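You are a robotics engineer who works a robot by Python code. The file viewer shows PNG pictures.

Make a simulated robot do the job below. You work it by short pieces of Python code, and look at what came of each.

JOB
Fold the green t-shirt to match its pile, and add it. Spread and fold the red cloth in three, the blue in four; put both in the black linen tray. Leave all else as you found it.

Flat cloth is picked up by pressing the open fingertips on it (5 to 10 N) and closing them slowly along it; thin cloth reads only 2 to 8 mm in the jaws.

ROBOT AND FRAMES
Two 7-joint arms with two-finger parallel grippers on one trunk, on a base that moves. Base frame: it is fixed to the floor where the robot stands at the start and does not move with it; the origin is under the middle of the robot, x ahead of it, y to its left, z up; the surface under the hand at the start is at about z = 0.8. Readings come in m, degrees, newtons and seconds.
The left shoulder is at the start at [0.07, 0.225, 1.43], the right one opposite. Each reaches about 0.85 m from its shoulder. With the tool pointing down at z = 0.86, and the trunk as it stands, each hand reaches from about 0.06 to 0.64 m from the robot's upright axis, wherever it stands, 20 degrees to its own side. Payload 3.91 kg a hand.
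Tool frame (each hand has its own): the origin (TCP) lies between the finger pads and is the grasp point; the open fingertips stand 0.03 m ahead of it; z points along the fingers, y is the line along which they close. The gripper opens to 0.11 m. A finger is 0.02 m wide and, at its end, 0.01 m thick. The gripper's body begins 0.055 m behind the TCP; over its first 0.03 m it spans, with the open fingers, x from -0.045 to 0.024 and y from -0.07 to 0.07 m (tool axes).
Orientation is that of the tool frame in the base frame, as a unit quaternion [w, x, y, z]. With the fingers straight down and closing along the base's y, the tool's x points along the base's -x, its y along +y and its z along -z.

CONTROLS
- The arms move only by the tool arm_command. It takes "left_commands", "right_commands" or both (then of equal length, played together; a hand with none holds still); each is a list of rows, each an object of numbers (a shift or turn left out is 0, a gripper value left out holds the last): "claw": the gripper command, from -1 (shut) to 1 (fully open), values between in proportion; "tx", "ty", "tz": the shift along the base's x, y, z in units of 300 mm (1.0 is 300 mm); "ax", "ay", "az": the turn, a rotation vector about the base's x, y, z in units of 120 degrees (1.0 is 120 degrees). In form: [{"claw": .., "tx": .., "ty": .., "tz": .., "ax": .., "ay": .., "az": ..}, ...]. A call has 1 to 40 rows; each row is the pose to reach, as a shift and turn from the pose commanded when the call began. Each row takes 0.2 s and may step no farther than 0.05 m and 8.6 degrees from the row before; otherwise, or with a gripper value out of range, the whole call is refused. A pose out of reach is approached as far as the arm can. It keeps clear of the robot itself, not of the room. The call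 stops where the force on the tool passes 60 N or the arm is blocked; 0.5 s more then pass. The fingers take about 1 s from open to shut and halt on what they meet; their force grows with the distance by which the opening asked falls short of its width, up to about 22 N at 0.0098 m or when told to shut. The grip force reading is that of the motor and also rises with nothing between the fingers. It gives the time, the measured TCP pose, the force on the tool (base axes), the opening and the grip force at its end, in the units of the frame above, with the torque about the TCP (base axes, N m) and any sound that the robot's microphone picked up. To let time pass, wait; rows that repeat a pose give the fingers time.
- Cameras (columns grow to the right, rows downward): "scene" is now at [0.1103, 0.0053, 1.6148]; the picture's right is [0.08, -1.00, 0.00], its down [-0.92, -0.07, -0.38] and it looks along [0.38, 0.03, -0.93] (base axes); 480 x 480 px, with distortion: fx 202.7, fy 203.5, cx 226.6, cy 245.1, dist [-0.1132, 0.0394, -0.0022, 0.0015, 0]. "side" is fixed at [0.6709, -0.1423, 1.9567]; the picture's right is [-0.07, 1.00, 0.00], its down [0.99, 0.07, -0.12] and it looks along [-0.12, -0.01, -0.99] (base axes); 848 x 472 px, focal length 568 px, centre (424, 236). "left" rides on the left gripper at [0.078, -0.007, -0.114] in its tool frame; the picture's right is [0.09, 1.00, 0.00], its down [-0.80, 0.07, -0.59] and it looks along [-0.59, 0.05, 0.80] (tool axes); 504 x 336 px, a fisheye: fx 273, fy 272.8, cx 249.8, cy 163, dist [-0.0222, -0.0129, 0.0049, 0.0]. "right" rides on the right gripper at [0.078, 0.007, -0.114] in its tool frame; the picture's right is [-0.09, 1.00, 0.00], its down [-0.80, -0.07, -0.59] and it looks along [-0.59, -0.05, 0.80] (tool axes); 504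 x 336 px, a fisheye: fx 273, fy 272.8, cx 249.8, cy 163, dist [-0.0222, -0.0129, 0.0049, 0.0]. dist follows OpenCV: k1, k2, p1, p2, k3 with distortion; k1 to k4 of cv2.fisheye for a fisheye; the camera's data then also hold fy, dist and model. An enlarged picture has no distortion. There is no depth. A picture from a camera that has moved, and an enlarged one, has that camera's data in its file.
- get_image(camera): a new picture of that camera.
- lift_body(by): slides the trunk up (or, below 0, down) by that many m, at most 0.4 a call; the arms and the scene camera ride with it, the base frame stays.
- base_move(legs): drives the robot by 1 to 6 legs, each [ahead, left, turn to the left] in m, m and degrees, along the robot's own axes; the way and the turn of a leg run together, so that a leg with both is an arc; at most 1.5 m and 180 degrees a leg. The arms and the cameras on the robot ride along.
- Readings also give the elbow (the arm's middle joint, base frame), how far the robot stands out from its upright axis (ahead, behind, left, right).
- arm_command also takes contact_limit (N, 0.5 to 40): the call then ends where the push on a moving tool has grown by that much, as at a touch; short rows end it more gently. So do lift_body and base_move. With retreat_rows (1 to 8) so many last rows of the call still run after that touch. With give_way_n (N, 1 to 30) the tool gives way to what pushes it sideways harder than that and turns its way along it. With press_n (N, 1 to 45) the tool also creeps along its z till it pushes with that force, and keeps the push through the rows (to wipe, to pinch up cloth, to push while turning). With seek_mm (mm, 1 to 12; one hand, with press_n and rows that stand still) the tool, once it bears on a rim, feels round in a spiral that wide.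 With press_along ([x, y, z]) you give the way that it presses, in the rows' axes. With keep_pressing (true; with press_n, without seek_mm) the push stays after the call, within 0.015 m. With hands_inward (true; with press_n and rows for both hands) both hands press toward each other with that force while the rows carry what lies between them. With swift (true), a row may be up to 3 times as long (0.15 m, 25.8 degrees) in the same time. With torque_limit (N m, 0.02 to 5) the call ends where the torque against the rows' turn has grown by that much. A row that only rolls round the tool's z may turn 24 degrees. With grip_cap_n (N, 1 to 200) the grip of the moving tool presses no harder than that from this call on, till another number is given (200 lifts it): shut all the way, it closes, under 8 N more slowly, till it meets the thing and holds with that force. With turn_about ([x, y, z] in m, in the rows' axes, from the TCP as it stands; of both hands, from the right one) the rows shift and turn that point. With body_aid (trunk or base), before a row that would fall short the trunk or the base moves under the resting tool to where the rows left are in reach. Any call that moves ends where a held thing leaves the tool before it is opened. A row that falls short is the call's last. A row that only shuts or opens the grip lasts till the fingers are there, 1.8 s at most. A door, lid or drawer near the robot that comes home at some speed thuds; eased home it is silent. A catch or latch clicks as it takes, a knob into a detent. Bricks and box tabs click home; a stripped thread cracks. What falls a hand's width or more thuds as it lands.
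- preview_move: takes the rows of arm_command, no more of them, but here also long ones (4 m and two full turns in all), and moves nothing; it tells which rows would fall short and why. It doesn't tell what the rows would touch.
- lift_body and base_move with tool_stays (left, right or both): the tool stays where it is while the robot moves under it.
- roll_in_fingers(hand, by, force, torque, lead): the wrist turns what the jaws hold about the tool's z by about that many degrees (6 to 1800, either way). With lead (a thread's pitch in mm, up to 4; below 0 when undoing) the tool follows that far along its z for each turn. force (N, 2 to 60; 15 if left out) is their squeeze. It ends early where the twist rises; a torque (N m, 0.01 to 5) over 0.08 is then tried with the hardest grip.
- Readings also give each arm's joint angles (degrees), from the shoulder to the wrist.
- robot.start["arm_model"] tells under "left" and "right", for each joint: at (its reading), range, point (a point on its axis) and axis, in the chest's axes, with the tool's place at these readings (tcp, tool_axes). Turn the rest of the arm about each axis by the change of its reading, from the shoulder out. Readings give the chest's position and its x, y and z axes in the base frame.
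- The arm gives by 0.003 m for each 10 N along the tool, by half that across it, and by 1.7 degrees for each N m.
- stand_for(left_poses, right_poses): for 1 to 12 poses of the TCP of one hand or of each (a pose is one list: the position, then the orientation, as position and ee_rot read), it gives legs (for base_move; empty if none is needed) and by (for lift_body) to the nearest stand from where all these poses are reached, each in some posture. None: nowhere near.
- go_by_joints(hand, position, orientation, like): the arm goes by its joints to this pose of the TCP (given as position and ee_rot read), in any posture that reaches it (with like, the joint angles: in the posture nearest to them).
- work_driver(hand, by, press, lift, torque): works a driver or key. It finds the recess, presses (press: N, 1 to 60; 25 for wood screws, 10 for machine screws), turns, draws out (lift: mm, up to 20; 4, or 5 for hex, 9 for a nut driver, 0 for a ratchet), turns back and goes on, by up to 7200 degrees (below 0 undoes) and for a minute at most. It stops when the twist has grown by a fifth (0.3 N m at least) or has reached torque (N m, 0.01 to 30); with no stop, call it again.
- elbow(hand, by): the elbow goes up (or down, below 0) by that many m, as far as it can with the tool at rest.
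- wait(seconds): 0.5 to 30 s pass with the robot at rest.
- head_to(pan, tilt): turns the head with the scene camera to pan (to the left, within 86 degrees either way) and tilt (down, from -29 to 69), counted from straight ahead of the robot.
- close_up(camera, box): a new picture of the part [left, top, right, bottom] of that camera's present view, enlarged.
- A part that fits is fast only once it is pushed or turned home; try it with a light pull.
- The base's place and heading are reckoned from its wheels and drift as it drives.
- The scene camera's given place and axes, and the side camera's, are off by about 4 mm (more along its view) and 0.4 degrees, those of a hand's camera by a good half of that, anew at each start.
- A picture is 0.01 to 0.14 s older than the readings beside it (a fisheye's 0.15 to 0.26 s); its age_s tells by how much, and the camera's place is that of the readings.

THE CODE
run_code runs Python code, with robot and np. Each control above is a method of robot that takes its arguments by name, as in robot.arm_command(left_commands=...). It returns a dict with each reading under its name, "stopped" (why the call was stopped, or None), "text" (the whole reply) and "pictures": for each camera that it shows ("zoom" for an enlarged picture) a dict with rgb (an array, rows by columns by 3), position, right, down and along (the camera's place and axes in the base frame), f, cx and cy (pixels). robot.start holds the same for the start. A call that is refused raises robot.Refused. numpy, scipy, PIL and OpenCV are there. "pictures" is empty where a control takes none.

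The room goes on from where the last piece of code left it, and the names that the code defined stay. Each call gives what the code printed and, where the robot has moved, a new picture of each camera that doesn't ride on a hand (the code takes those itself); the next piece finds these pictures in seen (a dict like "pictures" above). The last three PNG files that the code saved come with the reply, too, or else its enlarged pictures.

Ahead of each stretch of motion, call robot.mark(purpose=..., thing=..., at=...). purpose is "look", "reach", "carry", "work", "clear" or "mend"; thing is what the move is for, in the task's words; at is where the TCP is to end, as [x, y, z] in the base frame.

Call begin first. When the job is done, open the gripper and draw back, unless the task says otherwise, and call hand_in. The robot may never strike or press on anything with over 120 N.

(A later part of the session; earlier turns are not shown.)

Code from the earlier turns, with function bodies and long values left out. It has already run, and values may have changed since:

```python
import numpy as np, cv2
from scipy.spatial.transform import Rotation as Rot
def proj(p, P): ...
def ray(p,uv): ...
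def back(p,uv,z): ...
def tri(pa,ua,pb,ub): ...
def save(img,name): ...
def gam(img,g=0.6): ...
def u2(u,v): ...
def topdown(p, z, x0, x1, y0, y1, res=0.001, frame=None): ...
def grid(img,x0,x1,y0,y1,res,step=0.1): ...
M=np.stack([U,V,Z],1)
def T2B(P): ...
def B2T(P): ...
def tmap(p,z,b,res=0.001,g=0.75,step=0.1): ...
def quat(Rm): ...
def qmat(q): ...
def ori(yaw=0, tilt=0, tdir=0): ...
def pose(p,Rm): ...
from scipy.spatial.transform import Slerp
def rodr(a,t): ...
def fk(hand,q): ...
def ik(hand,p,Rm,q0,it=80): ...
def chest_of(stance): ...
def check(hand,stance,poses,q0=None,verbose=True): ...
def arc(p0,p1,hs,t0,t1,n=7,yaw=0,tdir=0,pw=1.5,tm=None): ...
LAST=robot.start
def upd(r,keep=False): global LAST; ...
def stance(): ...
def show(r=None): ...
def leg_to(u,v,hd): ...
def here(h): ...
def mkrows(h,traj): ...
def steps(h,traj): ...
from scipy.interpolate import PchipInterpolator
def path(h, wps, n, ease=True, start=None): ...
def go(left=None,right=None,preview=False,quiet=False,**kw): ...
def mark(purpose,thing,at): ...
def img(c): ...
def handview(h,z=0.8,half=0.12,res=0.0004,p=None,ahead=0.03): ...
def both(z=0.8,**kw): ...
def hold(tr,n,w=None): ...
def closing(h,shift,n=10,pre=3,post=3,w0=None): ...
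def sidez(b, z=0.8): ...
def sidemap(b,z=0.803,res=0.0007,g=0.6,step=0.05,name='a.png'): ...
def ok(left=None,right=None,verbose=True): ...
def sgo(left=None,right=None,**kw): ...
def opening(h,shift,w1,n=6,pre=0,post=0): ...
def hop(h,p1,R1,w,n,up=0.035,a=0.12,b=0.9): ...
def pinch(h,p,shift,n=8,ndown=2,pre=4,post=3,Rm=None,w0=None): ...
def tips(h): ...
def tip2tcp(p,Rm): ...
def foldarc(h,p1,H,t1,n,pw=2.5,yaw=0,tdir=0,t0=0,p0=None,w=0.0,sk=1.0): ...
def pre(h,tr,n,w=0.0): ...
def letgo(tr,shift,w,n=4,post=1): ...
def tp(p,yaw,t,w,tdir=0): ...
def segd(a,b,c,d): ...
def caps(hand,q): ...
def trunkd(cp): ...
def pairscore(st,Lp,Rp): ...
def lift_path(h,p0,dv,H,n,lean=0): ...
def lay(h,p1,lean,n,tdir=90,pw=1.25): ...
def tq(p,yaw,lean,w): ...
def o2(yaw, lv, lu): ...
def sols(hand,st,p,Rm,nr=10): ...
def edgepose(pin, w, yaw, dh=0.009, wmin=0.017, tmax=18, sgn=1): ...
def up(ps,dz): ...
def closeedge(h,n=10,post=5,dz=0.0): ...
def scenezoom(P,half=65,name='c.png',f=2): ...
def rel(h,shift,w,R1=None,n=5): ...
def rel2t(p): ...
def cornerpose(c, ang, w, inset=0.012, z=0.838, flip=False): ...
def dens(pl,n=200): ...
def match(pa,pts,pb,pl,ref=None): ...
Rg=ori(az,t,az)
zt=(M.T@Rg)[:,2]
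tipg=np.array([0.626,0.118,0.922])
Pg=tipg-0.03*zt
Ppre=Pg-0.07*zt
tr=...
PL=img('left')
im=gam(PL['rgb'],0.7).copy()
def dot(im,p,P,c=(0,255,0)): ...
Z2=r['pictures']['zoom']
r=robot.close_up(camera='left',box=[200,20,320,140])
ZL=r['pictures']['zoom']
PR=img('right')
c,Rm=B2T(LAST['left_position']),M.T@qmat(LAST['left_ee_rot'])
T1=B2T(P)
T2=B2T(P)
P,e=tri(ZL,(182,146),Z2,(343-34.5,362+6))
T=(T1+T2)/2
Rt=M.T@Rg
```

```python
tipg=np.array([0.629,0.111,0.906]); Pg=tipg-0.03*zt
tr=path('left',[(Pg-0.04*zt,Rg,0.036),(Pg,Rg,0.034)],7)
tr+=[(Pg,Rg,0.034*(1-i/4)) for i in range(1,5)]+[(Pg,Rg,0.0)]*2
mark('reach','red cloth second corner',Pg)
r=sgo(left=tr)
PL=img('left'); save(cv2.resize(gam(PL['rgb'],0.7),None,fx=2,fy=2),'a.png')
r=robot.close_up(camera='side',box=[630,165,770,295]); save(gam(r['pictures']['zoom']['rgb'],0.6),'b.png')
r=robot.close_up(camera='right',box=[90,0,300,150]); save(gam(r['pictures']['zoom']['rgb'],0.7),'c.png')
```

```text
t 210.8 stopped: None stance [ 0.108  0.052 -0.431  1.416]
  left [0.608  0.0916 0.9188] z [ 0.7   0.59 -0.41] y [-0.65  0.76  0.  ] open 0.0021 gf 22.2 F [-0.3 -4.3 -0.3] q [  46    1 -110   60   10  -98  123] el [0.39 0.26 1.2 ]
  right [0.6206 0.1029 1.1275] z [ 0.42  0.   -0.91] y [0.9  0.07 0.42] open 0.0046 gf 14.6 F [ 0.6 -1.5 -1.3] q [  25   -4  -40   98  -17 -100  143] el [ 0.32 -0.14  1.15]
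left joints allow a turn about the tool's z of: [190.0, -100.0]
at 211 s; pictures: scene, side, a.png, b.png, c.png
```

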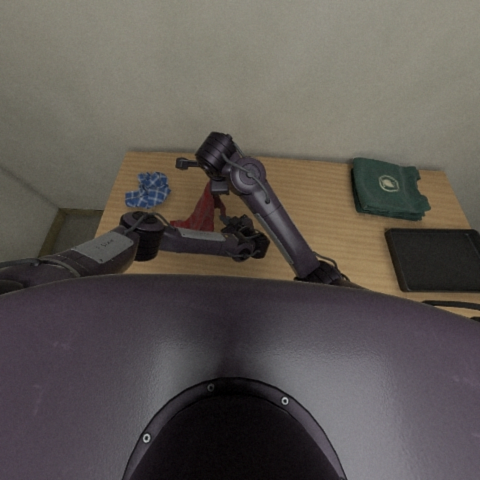

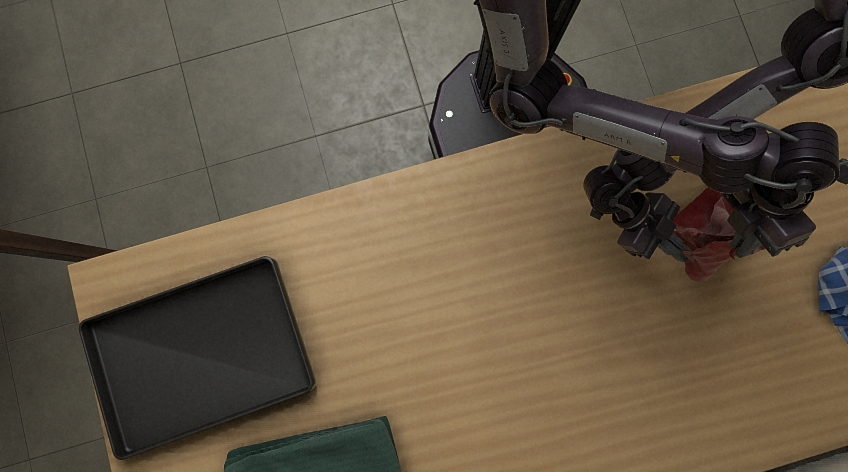

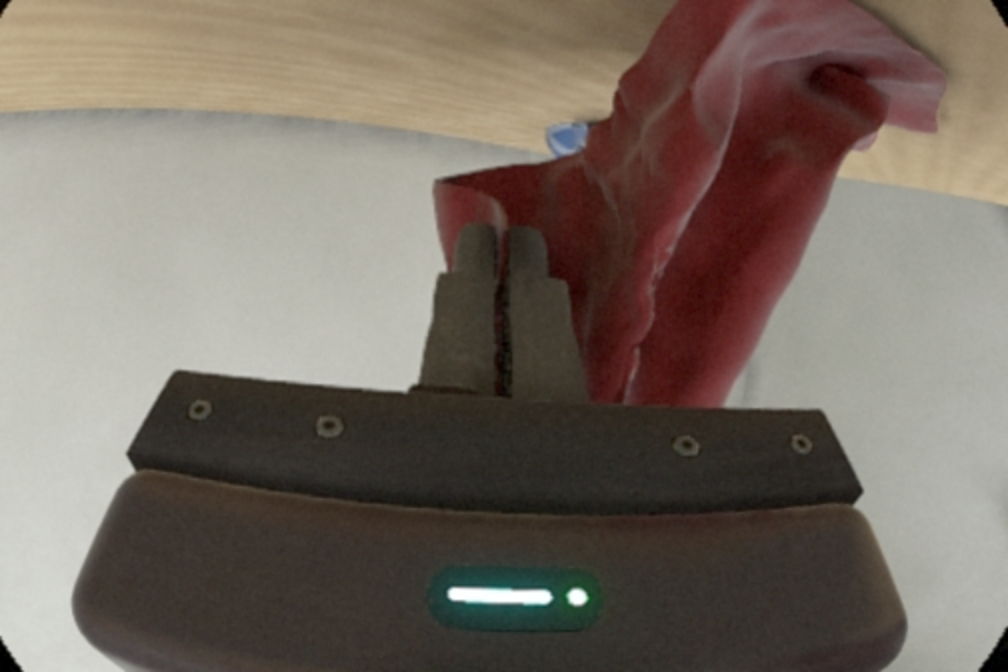

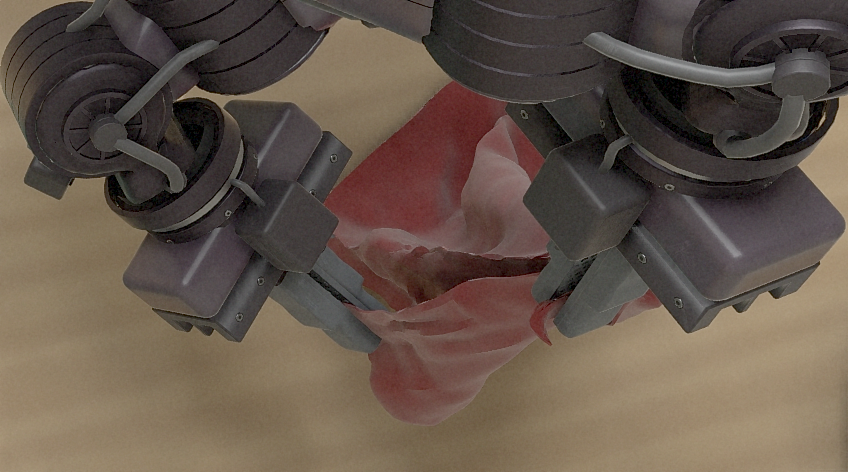

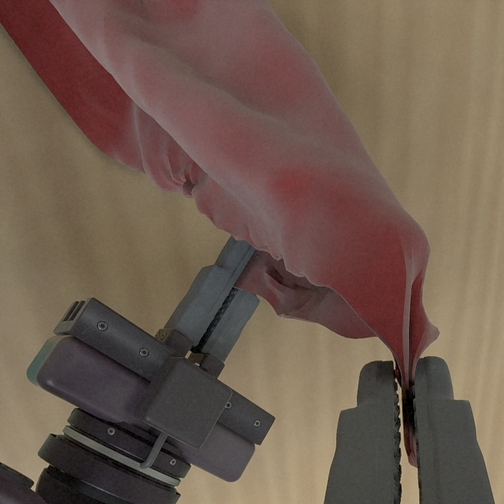

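```python
def exitpt(h,p=None,Rm=None):
    if p is None: p,Rm=here(h)
    Rt=M.T@Rm
    return p+(Rt@np.array([0.01,0,0.03]) if h=='right' else Rt@np.array([-0.01,0,0.01]))
def from_exit(h,e,Rm):
    Rt=M.T@Rm
    return e-(Rt@np.array([0.01,0,0.03]) if h=='right' else Rt@np.array([-0.01,0,0.01]))
A0,B0=exitpt('right'),exitpt('left'); print(A0,B0,np.linalg.norm(A0-B0))
def openup(A1,RR1,RL1,n=32,l1=0.172):
    RR0,RL0=here('right')[1],here('left')[1]
    d0=(B0-A0); l0=np.linalg.norm(d0); d0/=l0
    D=PchipInterpolator([0,0.25,0.5,0.75,1],np.array([d0,[-0.48,0.02,-0.88],[-0.62,0.45,-0.64],[-0.42,0.86,-0.3],[0,1,0]]))
    Ap=PchipInterpolator([0,0.4,1],np.array([A0,A0+(np.array(A1)-A0)*np.array([0.5,0.3,0.6]),A1]))
    sR=Slerp([0,1],Rot.from_matrix([RR0,RR1])); sL=Slerp([0,1],Rot.from_matrix([RL0,RL1]))
    L=[];Rr=[]
    for s in np.linspace(0,1,n+1)[1:]:
        e=min(1,0.5*s+0.5*(1-np.cos(np.pi*s))/2)
        d=D(e); d/=np.linalg.norm(d); a=Ap(e); l=l0+(l1-l0)*e-0.018*np.sin(np.pi*e)
        r_=sR(e).as_matrix(); l_=sL(e).as_matrix()
        Rr.append((from_exit('right',a,r_),r_,0.0)); L.append((from_exit('left',a+d*l,l_),l_,0.0))
    return L,Rr
for yr,tr_ in ((-86,55),(-110,55),(-130,55),(-110,40)):
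    L,Rr=openup((0.82,-0.04,1.31),ori(yr,tr_,0),ori(-90,62,0))
    print(yr,tr_,ok(L,Rr))
```

```text
[0.6326 0.1129 1.1   ] [0.6181 0.1019 0.9233] 0.17767821888638355
-86 55 True
-110 55 True
-130 55 True
-110 40 True
at 211 s; pictures: scene, side
```

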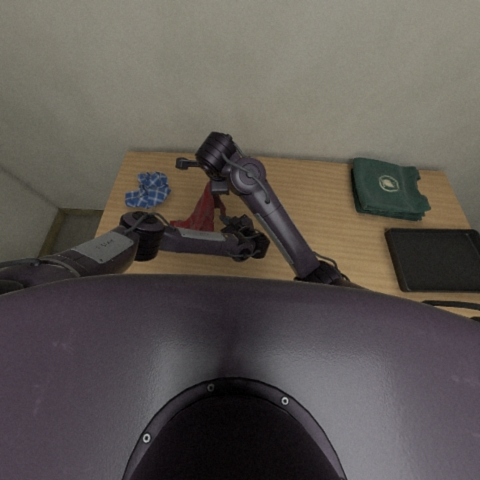

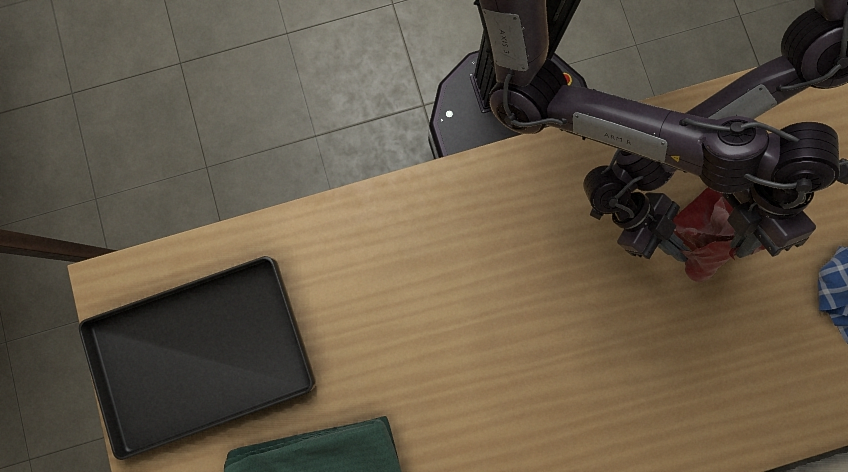

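```python
L,Rr=openup((0.82,-0.04,1.31),ori(-110,40,0),ori(-90,62,0))
mark('work','red cloth',Rr[-1][0])
r=sgo(L,Rr)
r=robot.close_up(camera='scene',box=[150,70,310,230]); save(gam(r['pictures']['zoom']['rgb'],0.6),'a.png'); Z1=r['pictures']['zoom']
save(cv2.resize(gam(img('left')['rgb'],0.7),None,fx=1.5,fy=1.5),'b.png'); save(cv2.resize(gam(img('right')['rgb'],0.7),None,fx=1.5,fy=1.5),'c.png')
```

```text
t 217.7 stopped: None stance [ 0.108  0.052 -0.431  1.416]
  left [0.8114 0.142  1.3152] z [ 0.88 -0.   -0.47] y [0.47 0.   0.88] open 0.0021 gf 22.2 F [-1.1 -1.7 -1.8] q [ 78  31 -66  91 -53 -56  25] el [0.44 0.41 1.37]
  right [ 0.7978 -0.0487  1.3311] z [ 0.65 -0.   -0.76] y [ 0.72 -0.34  0.61] open 0.0046 gf 14.7 F [ 0.2 -1.1 -1.2] q [ 50  -4 -14  87  -9 -97 133] el [ 0.42 -0.15  1.24]
left joints allow a turn about the tool's z of: [250.0, -280.0]
right joints allow a turn about the tool's z of: [110.0, -140.0]
at 219 s; pictures: scene, side, a.png, b.png, c.png
```

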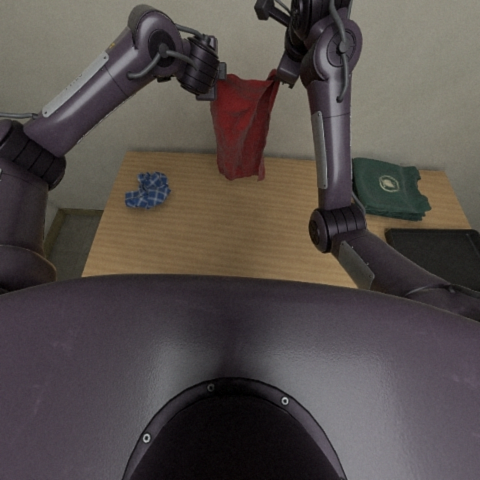

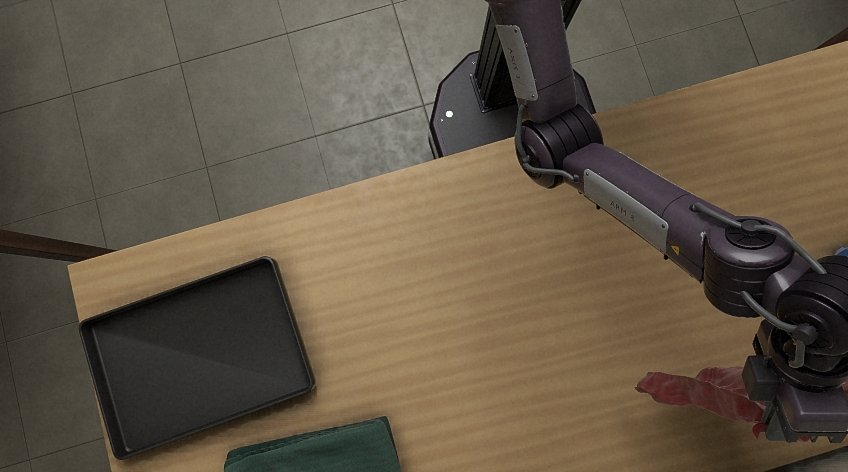

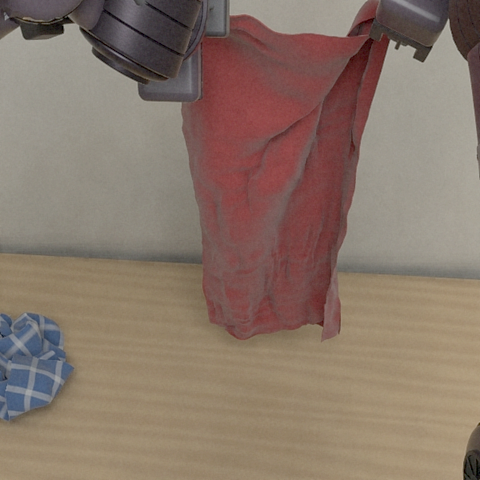

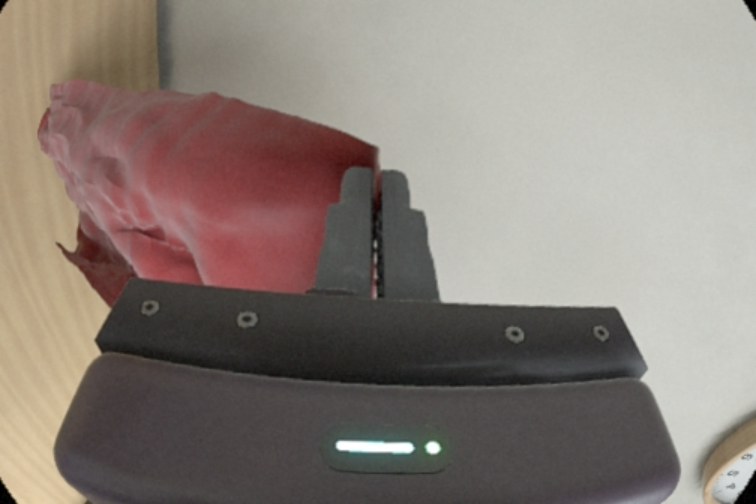

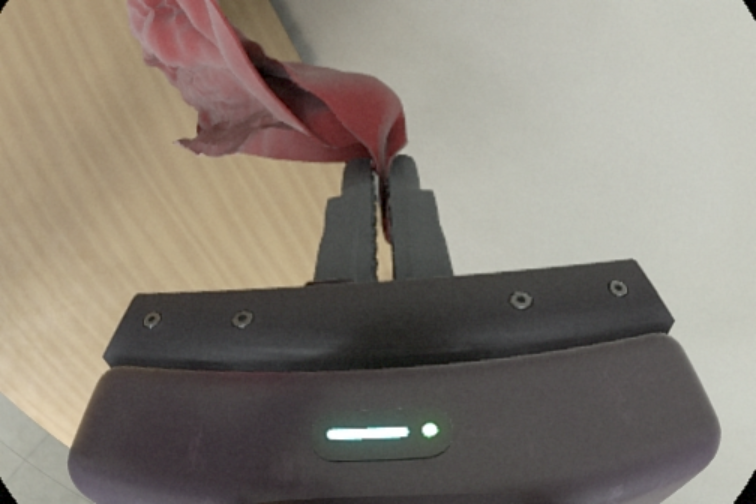

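```python
r=robot.close_up(camera='side',box=[620,340,800,460]); save(gam(r['pictures']['zoom']['rgb'],0.6),'b.png'); Z2=r['pictures']['zoom']
r=robot.close_up(camera='scene',box=[205,55,295,145]); save(gam(r['pictures']['zoom']['rgb'],0.55),'a.png'); Z4=r['pictures']['zoom']
r=robot.close_up(camera='right',box=[70,0,290,150]); save(gam(r['pictures']['zoom']['rgb'],0.65),'c.png'); Z3=r['pictures']['zoom']
PL=img('left'); PR=img('right')
P,e=tri(Z1,(321,342),PR,(118,94.5)); print('D',B2T(P),e)
P,e=tri(Z1,(321,342),PL,(37,162)); print('D',B2T(P),e)
P,e=tri(Z1,(209,321),PL,(34,56)); print('C',B2T(P),e)
```

```text
D [ 0.81   -0.0324  0.9073] 0.009735373374813653
D [ 0.8072 -0.0353  0.9081] 0.004614776523521889
C [0.8621 0.1407 0.8786] 0.002988247150551734
at 220 s; pictures: b.png, a.png, c.png
```

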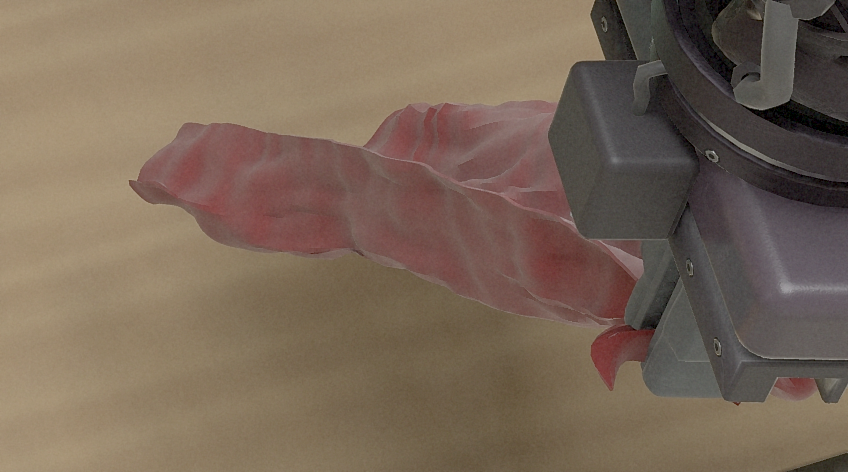

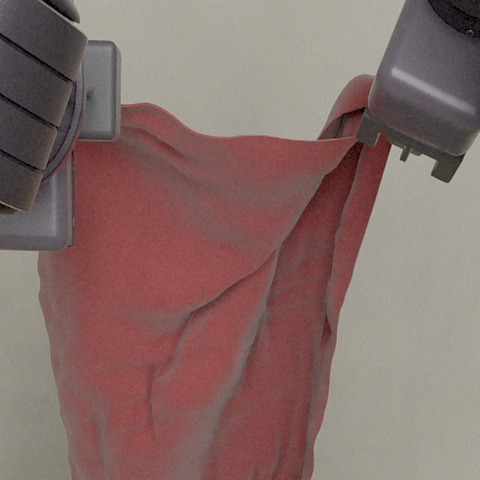

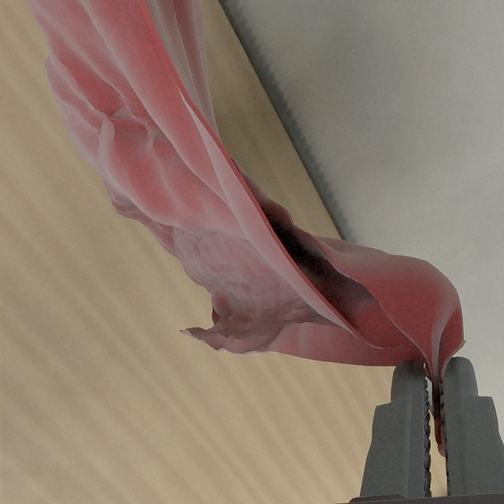

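```python
eA=exitpt('right'); eB=exitpt('left')
R1=ori(-62,35,0)
tR=path('right',[(from_exit('right',eA+np.array([0,-0.022,0]),R1),R1,0.0)],9)
mark('work','red cloth',tR[-1][0])
r=sgo(right=tR)
r=robot.close_up(camera='scene',box=[180,55,320,195]); save(gam(r['pictures']['zoom']['rgb'],0.55),'a.png'); Z1=r['pictures']['zoom']
save(cv2.resize(gam(img('left')['rgb'],0.7),None,fx=1.5,fy=1.5),'b.png'); save(cv2.resize(gam(img('right')['rgb'],0.7),None,fx=1.5,fy=1.5),'c.png')
```

```text
t 221.9 stopped: None stance [ 0.108  0.052 -0.431  1.415]
  left [0.8114 0.1408 1.3146] z [ 0.88 -0.   -0.47] y [0.47 0.   0.88] open 0.0021 gf 22.2 F [-1.4 -3.1 -0.7] q [ 78  31 -66  91 -53 -56  25] el [0.44 0.41 1.37]
  right [ 0.8069 -0.0699  1.337 ] z [ 0.57 -0.   -0.82] y [0.72 0.47 0.51] open 0.0046 gf 14.5 F [ 0.  -0.5 -1.2] q [  56   -8   -2   79  -34 -101  100] el [ 0.44 -0.13  1.26]
right joints allow a turn about the tool's z of: [160.0, -80.0]
at 223 s; pictures: scene, side, a.png, b.png, c.png
```

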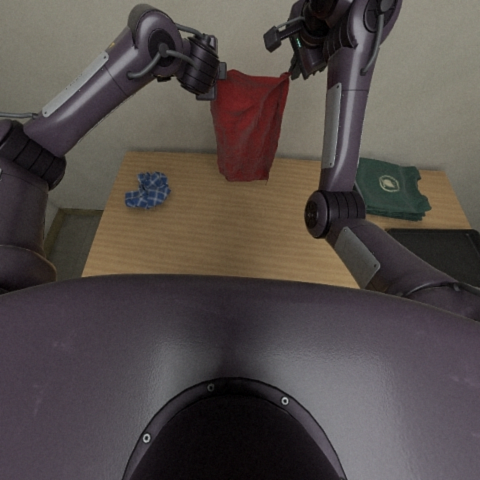

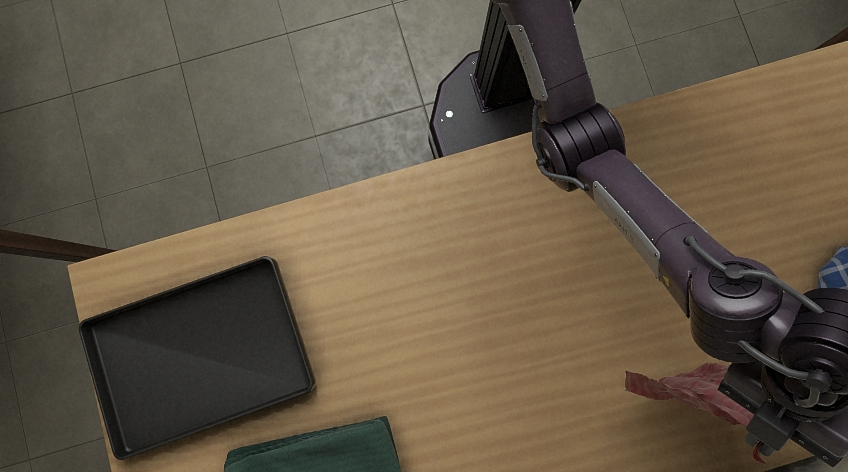

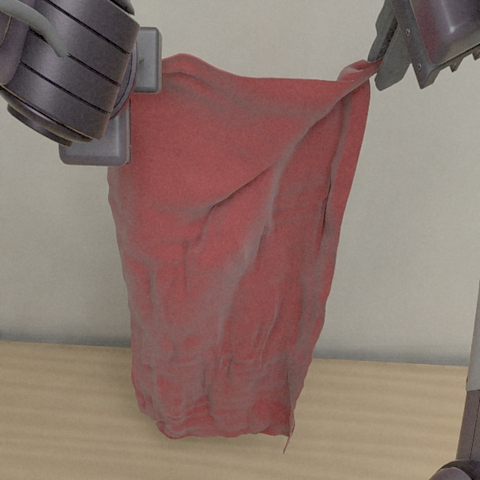

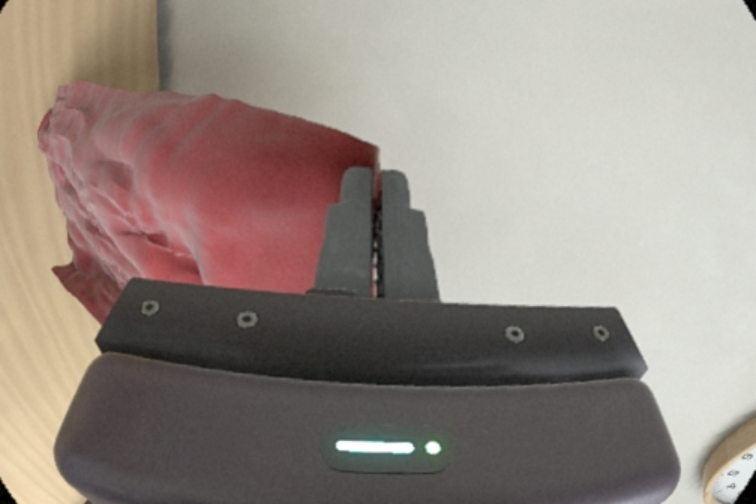

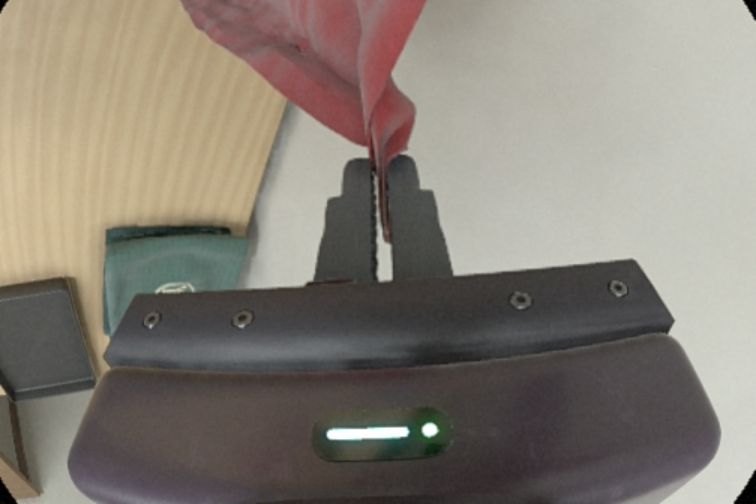

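```python
tl0=tips('left'); eR0=exitpt('right'); print(tl0,eR0)
RL0,RR0=here('left')[1],here('right')[1]; RL1,RR1=ori(-90,42,0),ori(-62,28,0)
W=np.array([[0,0,0],[0.055,-0.05,-0.055],[0.01,-0.035,-0.12],[-0.10,0.01,-0.215],[-0.23,0.035,-0.335],[-0.36,0.04,-0.44],[-0.43,0.04,-0.482]])
seg=np.linalg.norm(np.diff(W,axis=0),axis=1); s=np.r_[0,np.cumsum(seg)]/seg.sum(); F=PchipInterpolator(s,W)
n=32; L=[];Rr=[]
sL=Slerp([0,1],Rot.from_matrix([RL0,RL1])); sR=Slerp([0,1],Rot.from_matrix([RR0,RR1]))
for t in np.linspace(0,1,n+1)[1:]:
    e=min(1,0.5*t+0.5*(1-np.cos(np.pi*t))/2); d=F(e); k=max(0,(e-0.3)/0.7)
    l_=sL(k).as_matrix(); r_=sR(k).as_matrix()
    L.append((tip2tcp(tl0+d,l_),l_,0.0))
    Rr.append((from_exit('right',eR0+d+np.array([0.022,0,-0.01])*min(1,e*2),r_),r_,0.0))
print(L[-1][0],Rr[-1][0],tl0+W[-1])
print(ok(L,Rr))
```

```text
[0.838  0.1408 1.3006] [ 0.82  -0.062  1.31 ]
[0.3879 0.1808 0.8409] [ 0.4021 -0.0308  0.8467] [0.408  0.1808 0.8186]
True
at 224 s; pictures: scene, side
```

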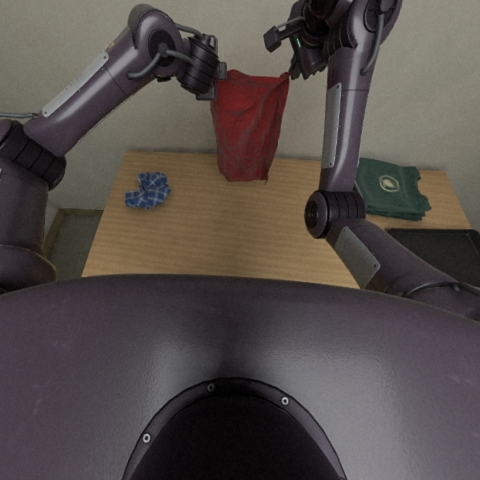

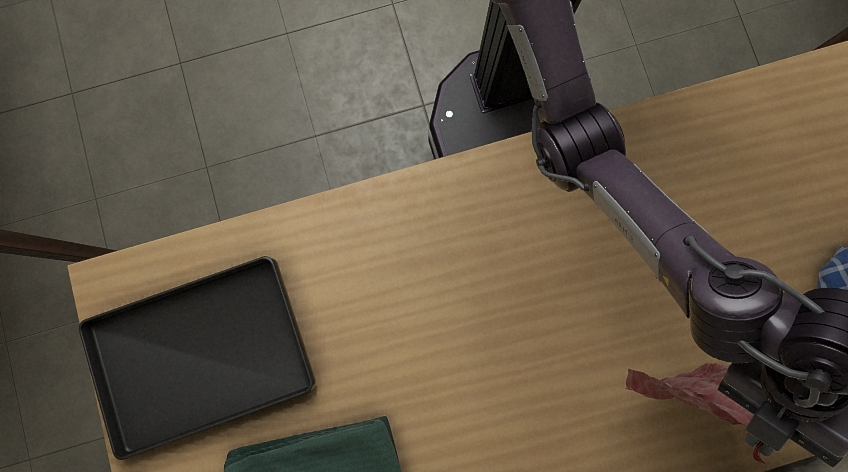

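```python
mark('work','red cloth',Rr[-1][0])
r=sgo(L,Rr)
sidemap((0.3,0.95,-0.2,0.35),z=0.803,res=0.0007,name='a.png')
ps=scenezoom((0.62,0.07,0.8),0.3,'b.png') if False else None
im=tmap(img('scene'),0.803,(0.3,0.95,-0.2,0.35),0.0007,0.6,0.05); save(im,'b.png')
save(np.vstack([gam(img('left')['rgb'],0.7),gam(img('right')['rgb'],0.7)]),'c.png')
```

```text
t 230.8 stopped: None stance [ 0.108  0.052 -0.431  1.416]
  left [0.3874 0.1805 0.8415] z [ 0.67  0.   -0.75] y [ 0.75 -0.    0.67] open 0.0021 gf 22.0 F [ 0.1 -4.1 -0.7] q [  43   27 -144   96   62  -67  -10] el [0.35 0.4  1.2 ]
  right [ 0.4015 -0.0304  0.8467] z [ 0.47 -0.   -0.88] y [0.78 0.47 0.41] open 0.0046 gf 14.3 F [ 0.9  0.8 -0.7] q [ 16  37 -94 102  31 -62 127] el [ 0.25 -0.34  1.17]
left joints allow a turn about the tool's z of: [160.0, -270.0]
right joints allow a turn about the tool's z of: [120.0, -360.0]
at 231 s; pictures: scene, side, a.png, b.png, c.png
```

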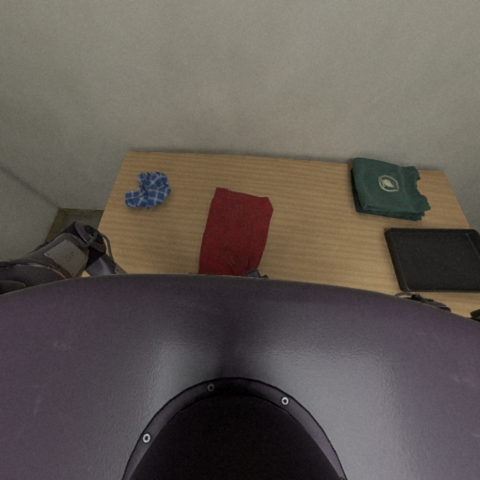

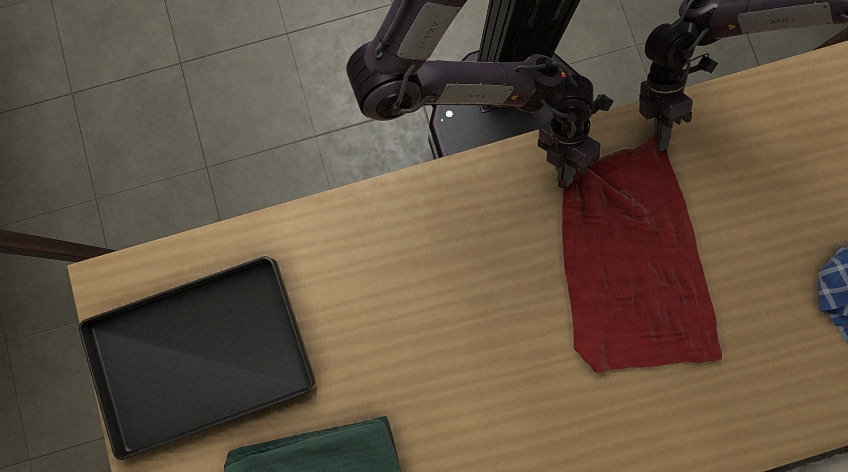

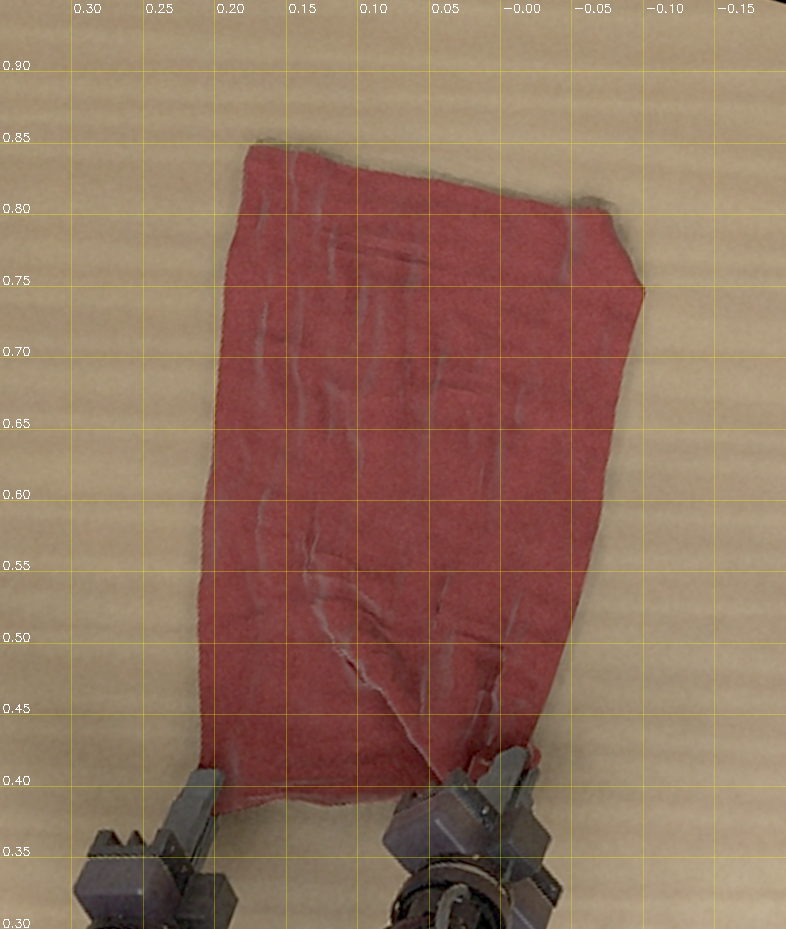

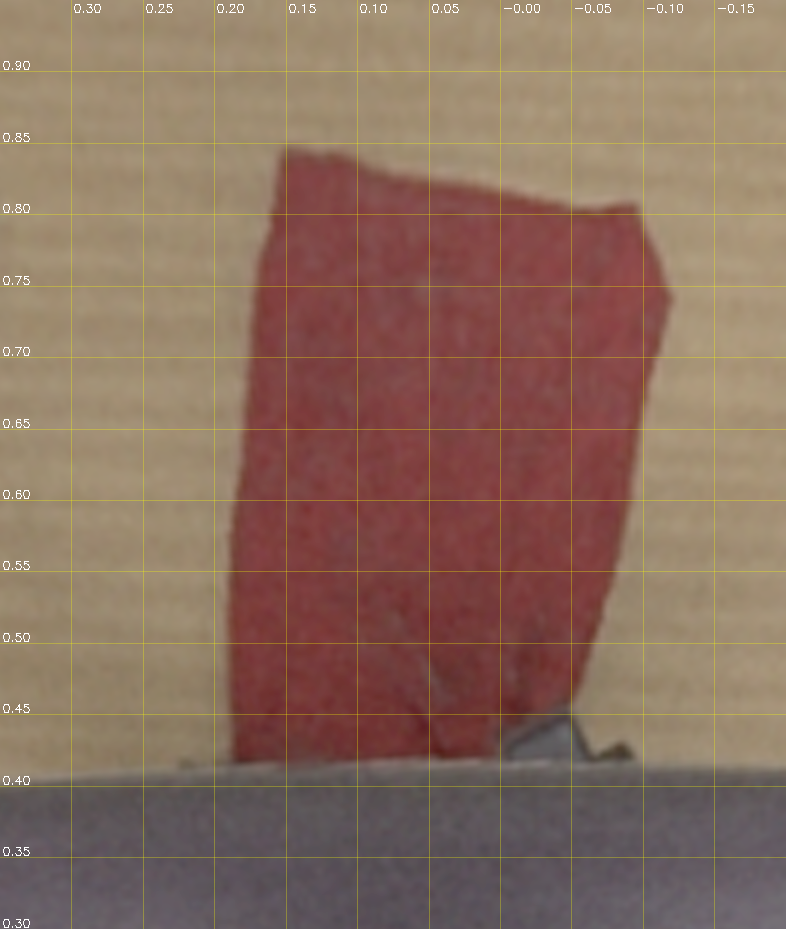

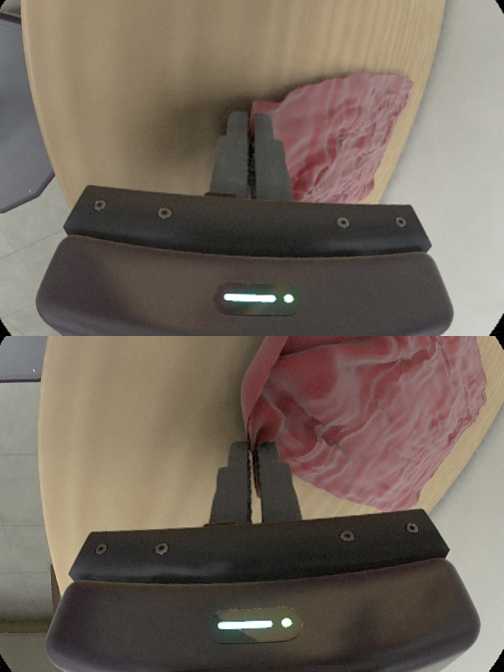

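```python
pL,RL=here('left'); pR,RR=here('right'); yL=(M.T@RL)[:,1]
L=[(pL+yL*0.011*i/3+np.array([0,0,-0.005])*i/3,RL,0.004+0.02*i/3) for i in (1,2,3)]
L+=[L[-1]]
L+=path('left',[(L[-1][0]+np.array([-0.03,0.003,0.0]),RL,0.024),(L[-1][0]+np.array([-0.055,0.012,0.03]),ori(-90,35,0),0.03)],7,start=L[-1])
R1=ori(-62,24,0); e=exitpt('right')
Rr=[(pR,RR,0.0)]*4+path('right',[(from_exit('right',e+np.array([-0.018,-0.03,-0.004]),R1),R1,0.0)],7)
mark('work','red cloth',Rr[-1][0])
r=sgo(L,Rr)
sidemap((0.3,0.9,-0.18,0.3),z=0.803,res=0.0006,name='a.png')
save(np.vstack([gam(img('left')['rgb'],0.7),gam(img('right')['rgb'],0.7)]),'c.png')
```

```text
t 234.2 stopped: None stance [ 0.108  0.052 -0.431  1.416]
  left [0.3407 0.193  0.8736] z [ 0.57 -0.   -0.82] y [0.82 0.   0.57] open 0.0301 gf 0.0 F [-0.7 -2.  -0.3] q [  32   39 -132  108   68  -61  -30] el [0.3  0.45 1.2 ]
  right [ 0.3856 -0.0601  0.8436] z [ 0.41  0.   -0.91] y [0.8  0.47 0.36] open 0.0046 gf 14.4 F [ 0.2 -0.7 -1. ] q [ 12  43 -88 105  22 -60 131] el [ 0.23 -0.36  1.19]
left joints allow a turn about the tool's z of: [150.0, -270.0]
right joints allow a turn about the tool's z of: [120.0, -360.0]
at 234 s; pictures: scene, side, a.png, c.png
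```

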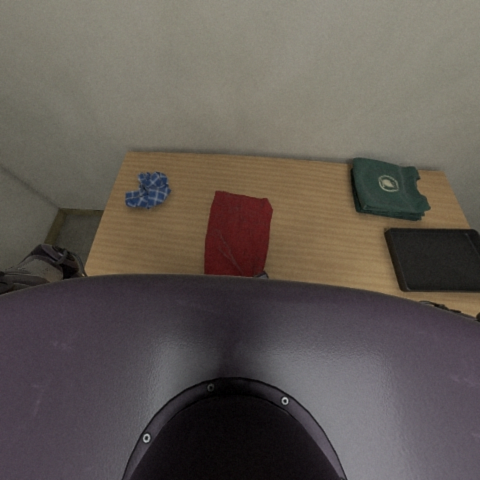

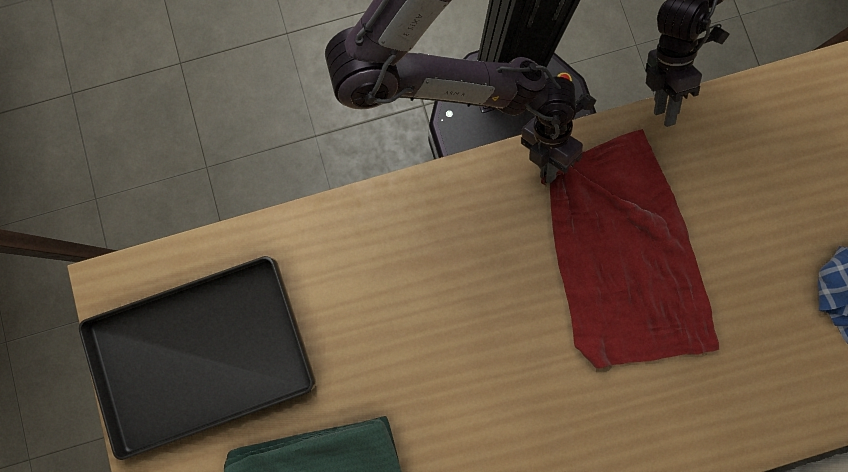

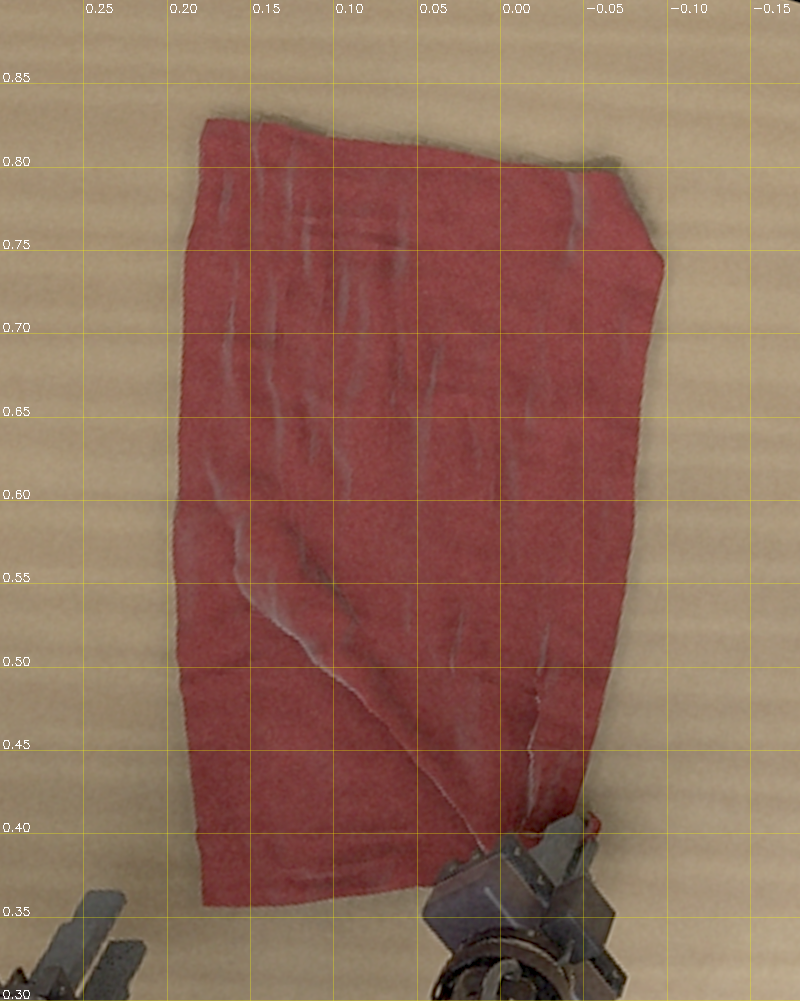

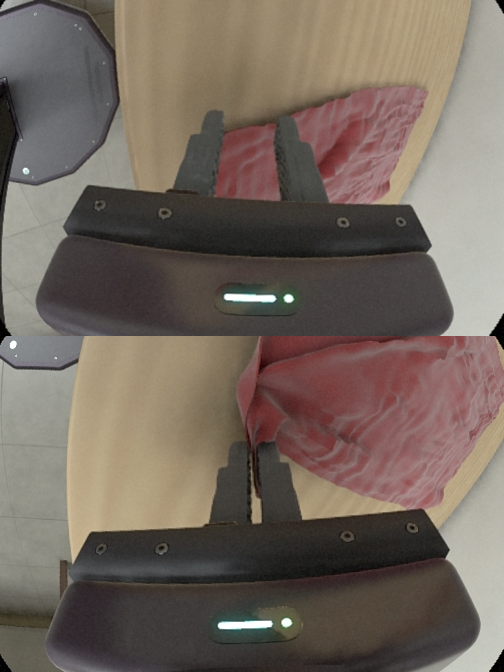

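```python
pR,RR=here('right')
Rr=[(pR+np.array([0.002,0,0.007])*i/4,RR,0.005+0.04*i/4) for i in (1,2,3,4)]; Rr+=[Rr[-1]]
Rr+=path('right',[(Rr[-1][0]+np.array([-0.012,-0.012,0.03]),ori(-66,18,0),0.045),(Rr[-1][0]+np.array([-0.012,-0.025,0.065]),ori(-75,10,0),0.045)],6,start=Rr[-1])
mark('clear','red cloth',Rr[-1][0])
r=sgo(right=Rr)
sidemap((0.3,0.9,-0.18,0.3),z=0.803,res=0.0006,name='a.png')
im,pp=handview('right',0.803,0.14,0.0004,ahead=0.02); save(im,'b.png'); save(gam(pp['rgb'],0.7),'c.png')
```

```text
t 236.8 stopped: None stance [ 0.108  0.052 -0.431  1.415]
  left [0.3404 0.1938 0.8732] z [ 0.57 -0.   -0.82] y [0.82 0.   0.57] open 0.0301 gf 0.0 F [-0.9 -1.8 -1.7] q [  32   39 -132  108   68  -61  -30] el [0.3  0.45 1.2 ]
  right [ 0.3762 -0.0843  0.9153] z [ 0.17  0.   -0.99] y [0.95 0.26 0.17] open 0.0451 gf 0.1 F [ 0.1 -0.4  0.4] q [-23  33 -30 120 -28 -74 145] el [ 0.1  -0.33  1.17]
right joints allow a turn about the tool's z of: [130.0, -360.0]
at 237 s; pictures: scene, side, a.png, b.png, c.png
```

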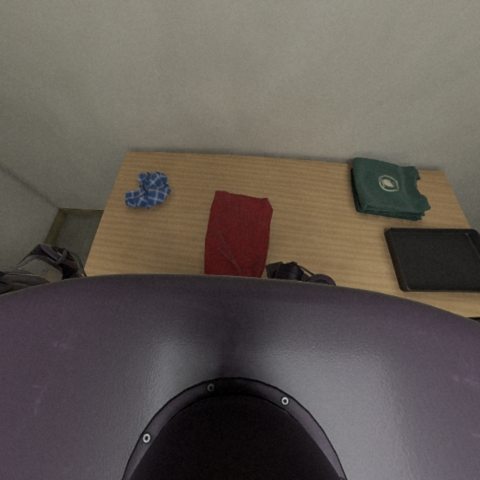

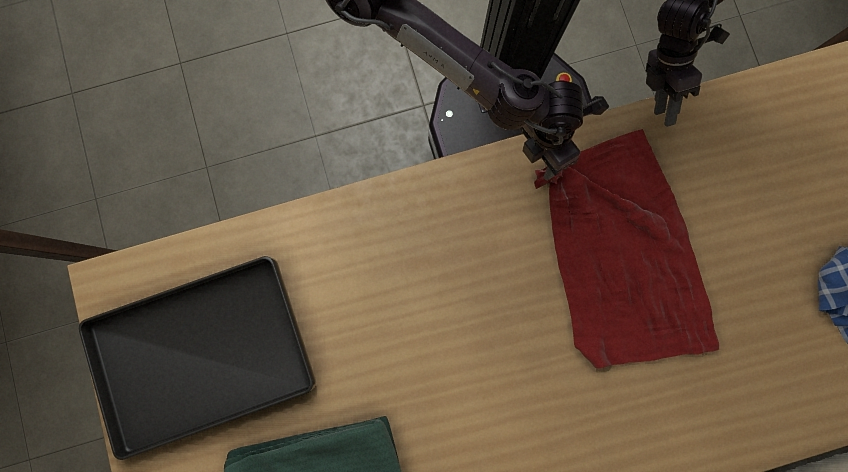

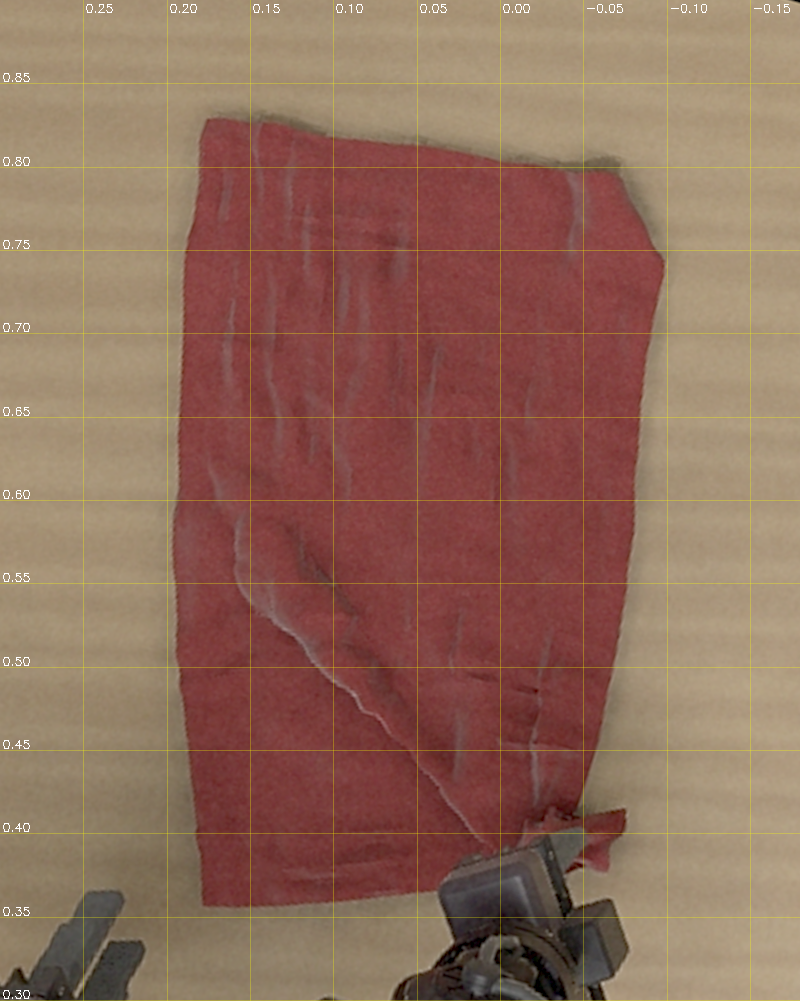

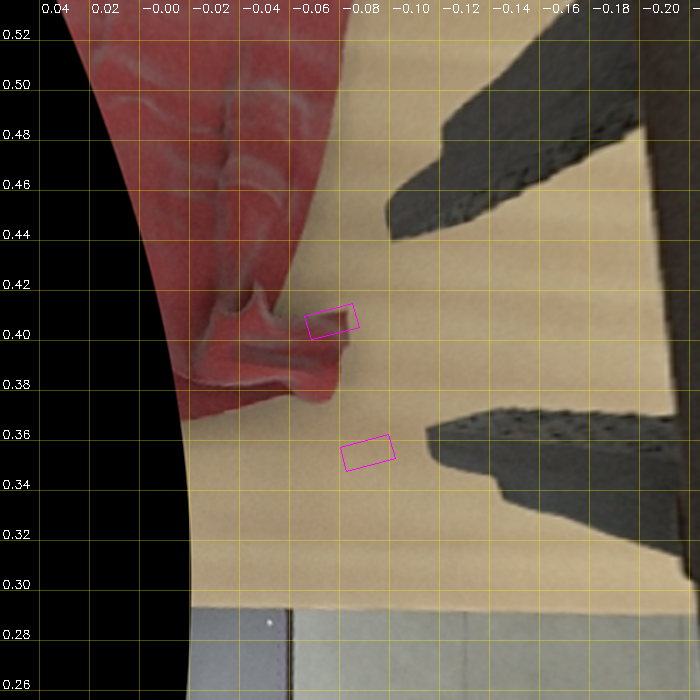

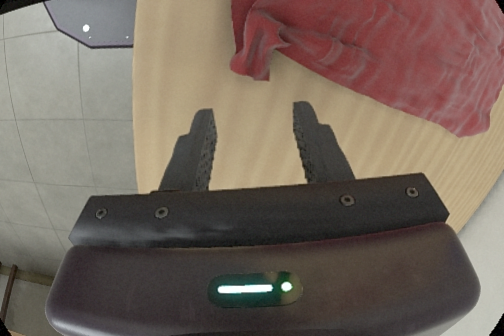

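```python
r=robot.close_up(camera='right',box=[215,0,335,100]); save(gam(r['pictures']['zoom']['rgb'],0.6),'a.png'); Z3=r['pictures']['zoom']
r=robot.close_up(camera='side',box=[520,140,620,220]); save(gam(r['pictures']['zoom']['rgb'],0.55),'b.png'); Z2=r['pictures']['zoom']
PL=img('left'); q=proj(PL,T2B((0.39,-0.04,0.805))); print(q)
save(gam(PL['rgb'],0.7),'c.png')
```

```text
[235.7309 262.6359]
at 237 s; pictures: a.png, b.png, c.png
```

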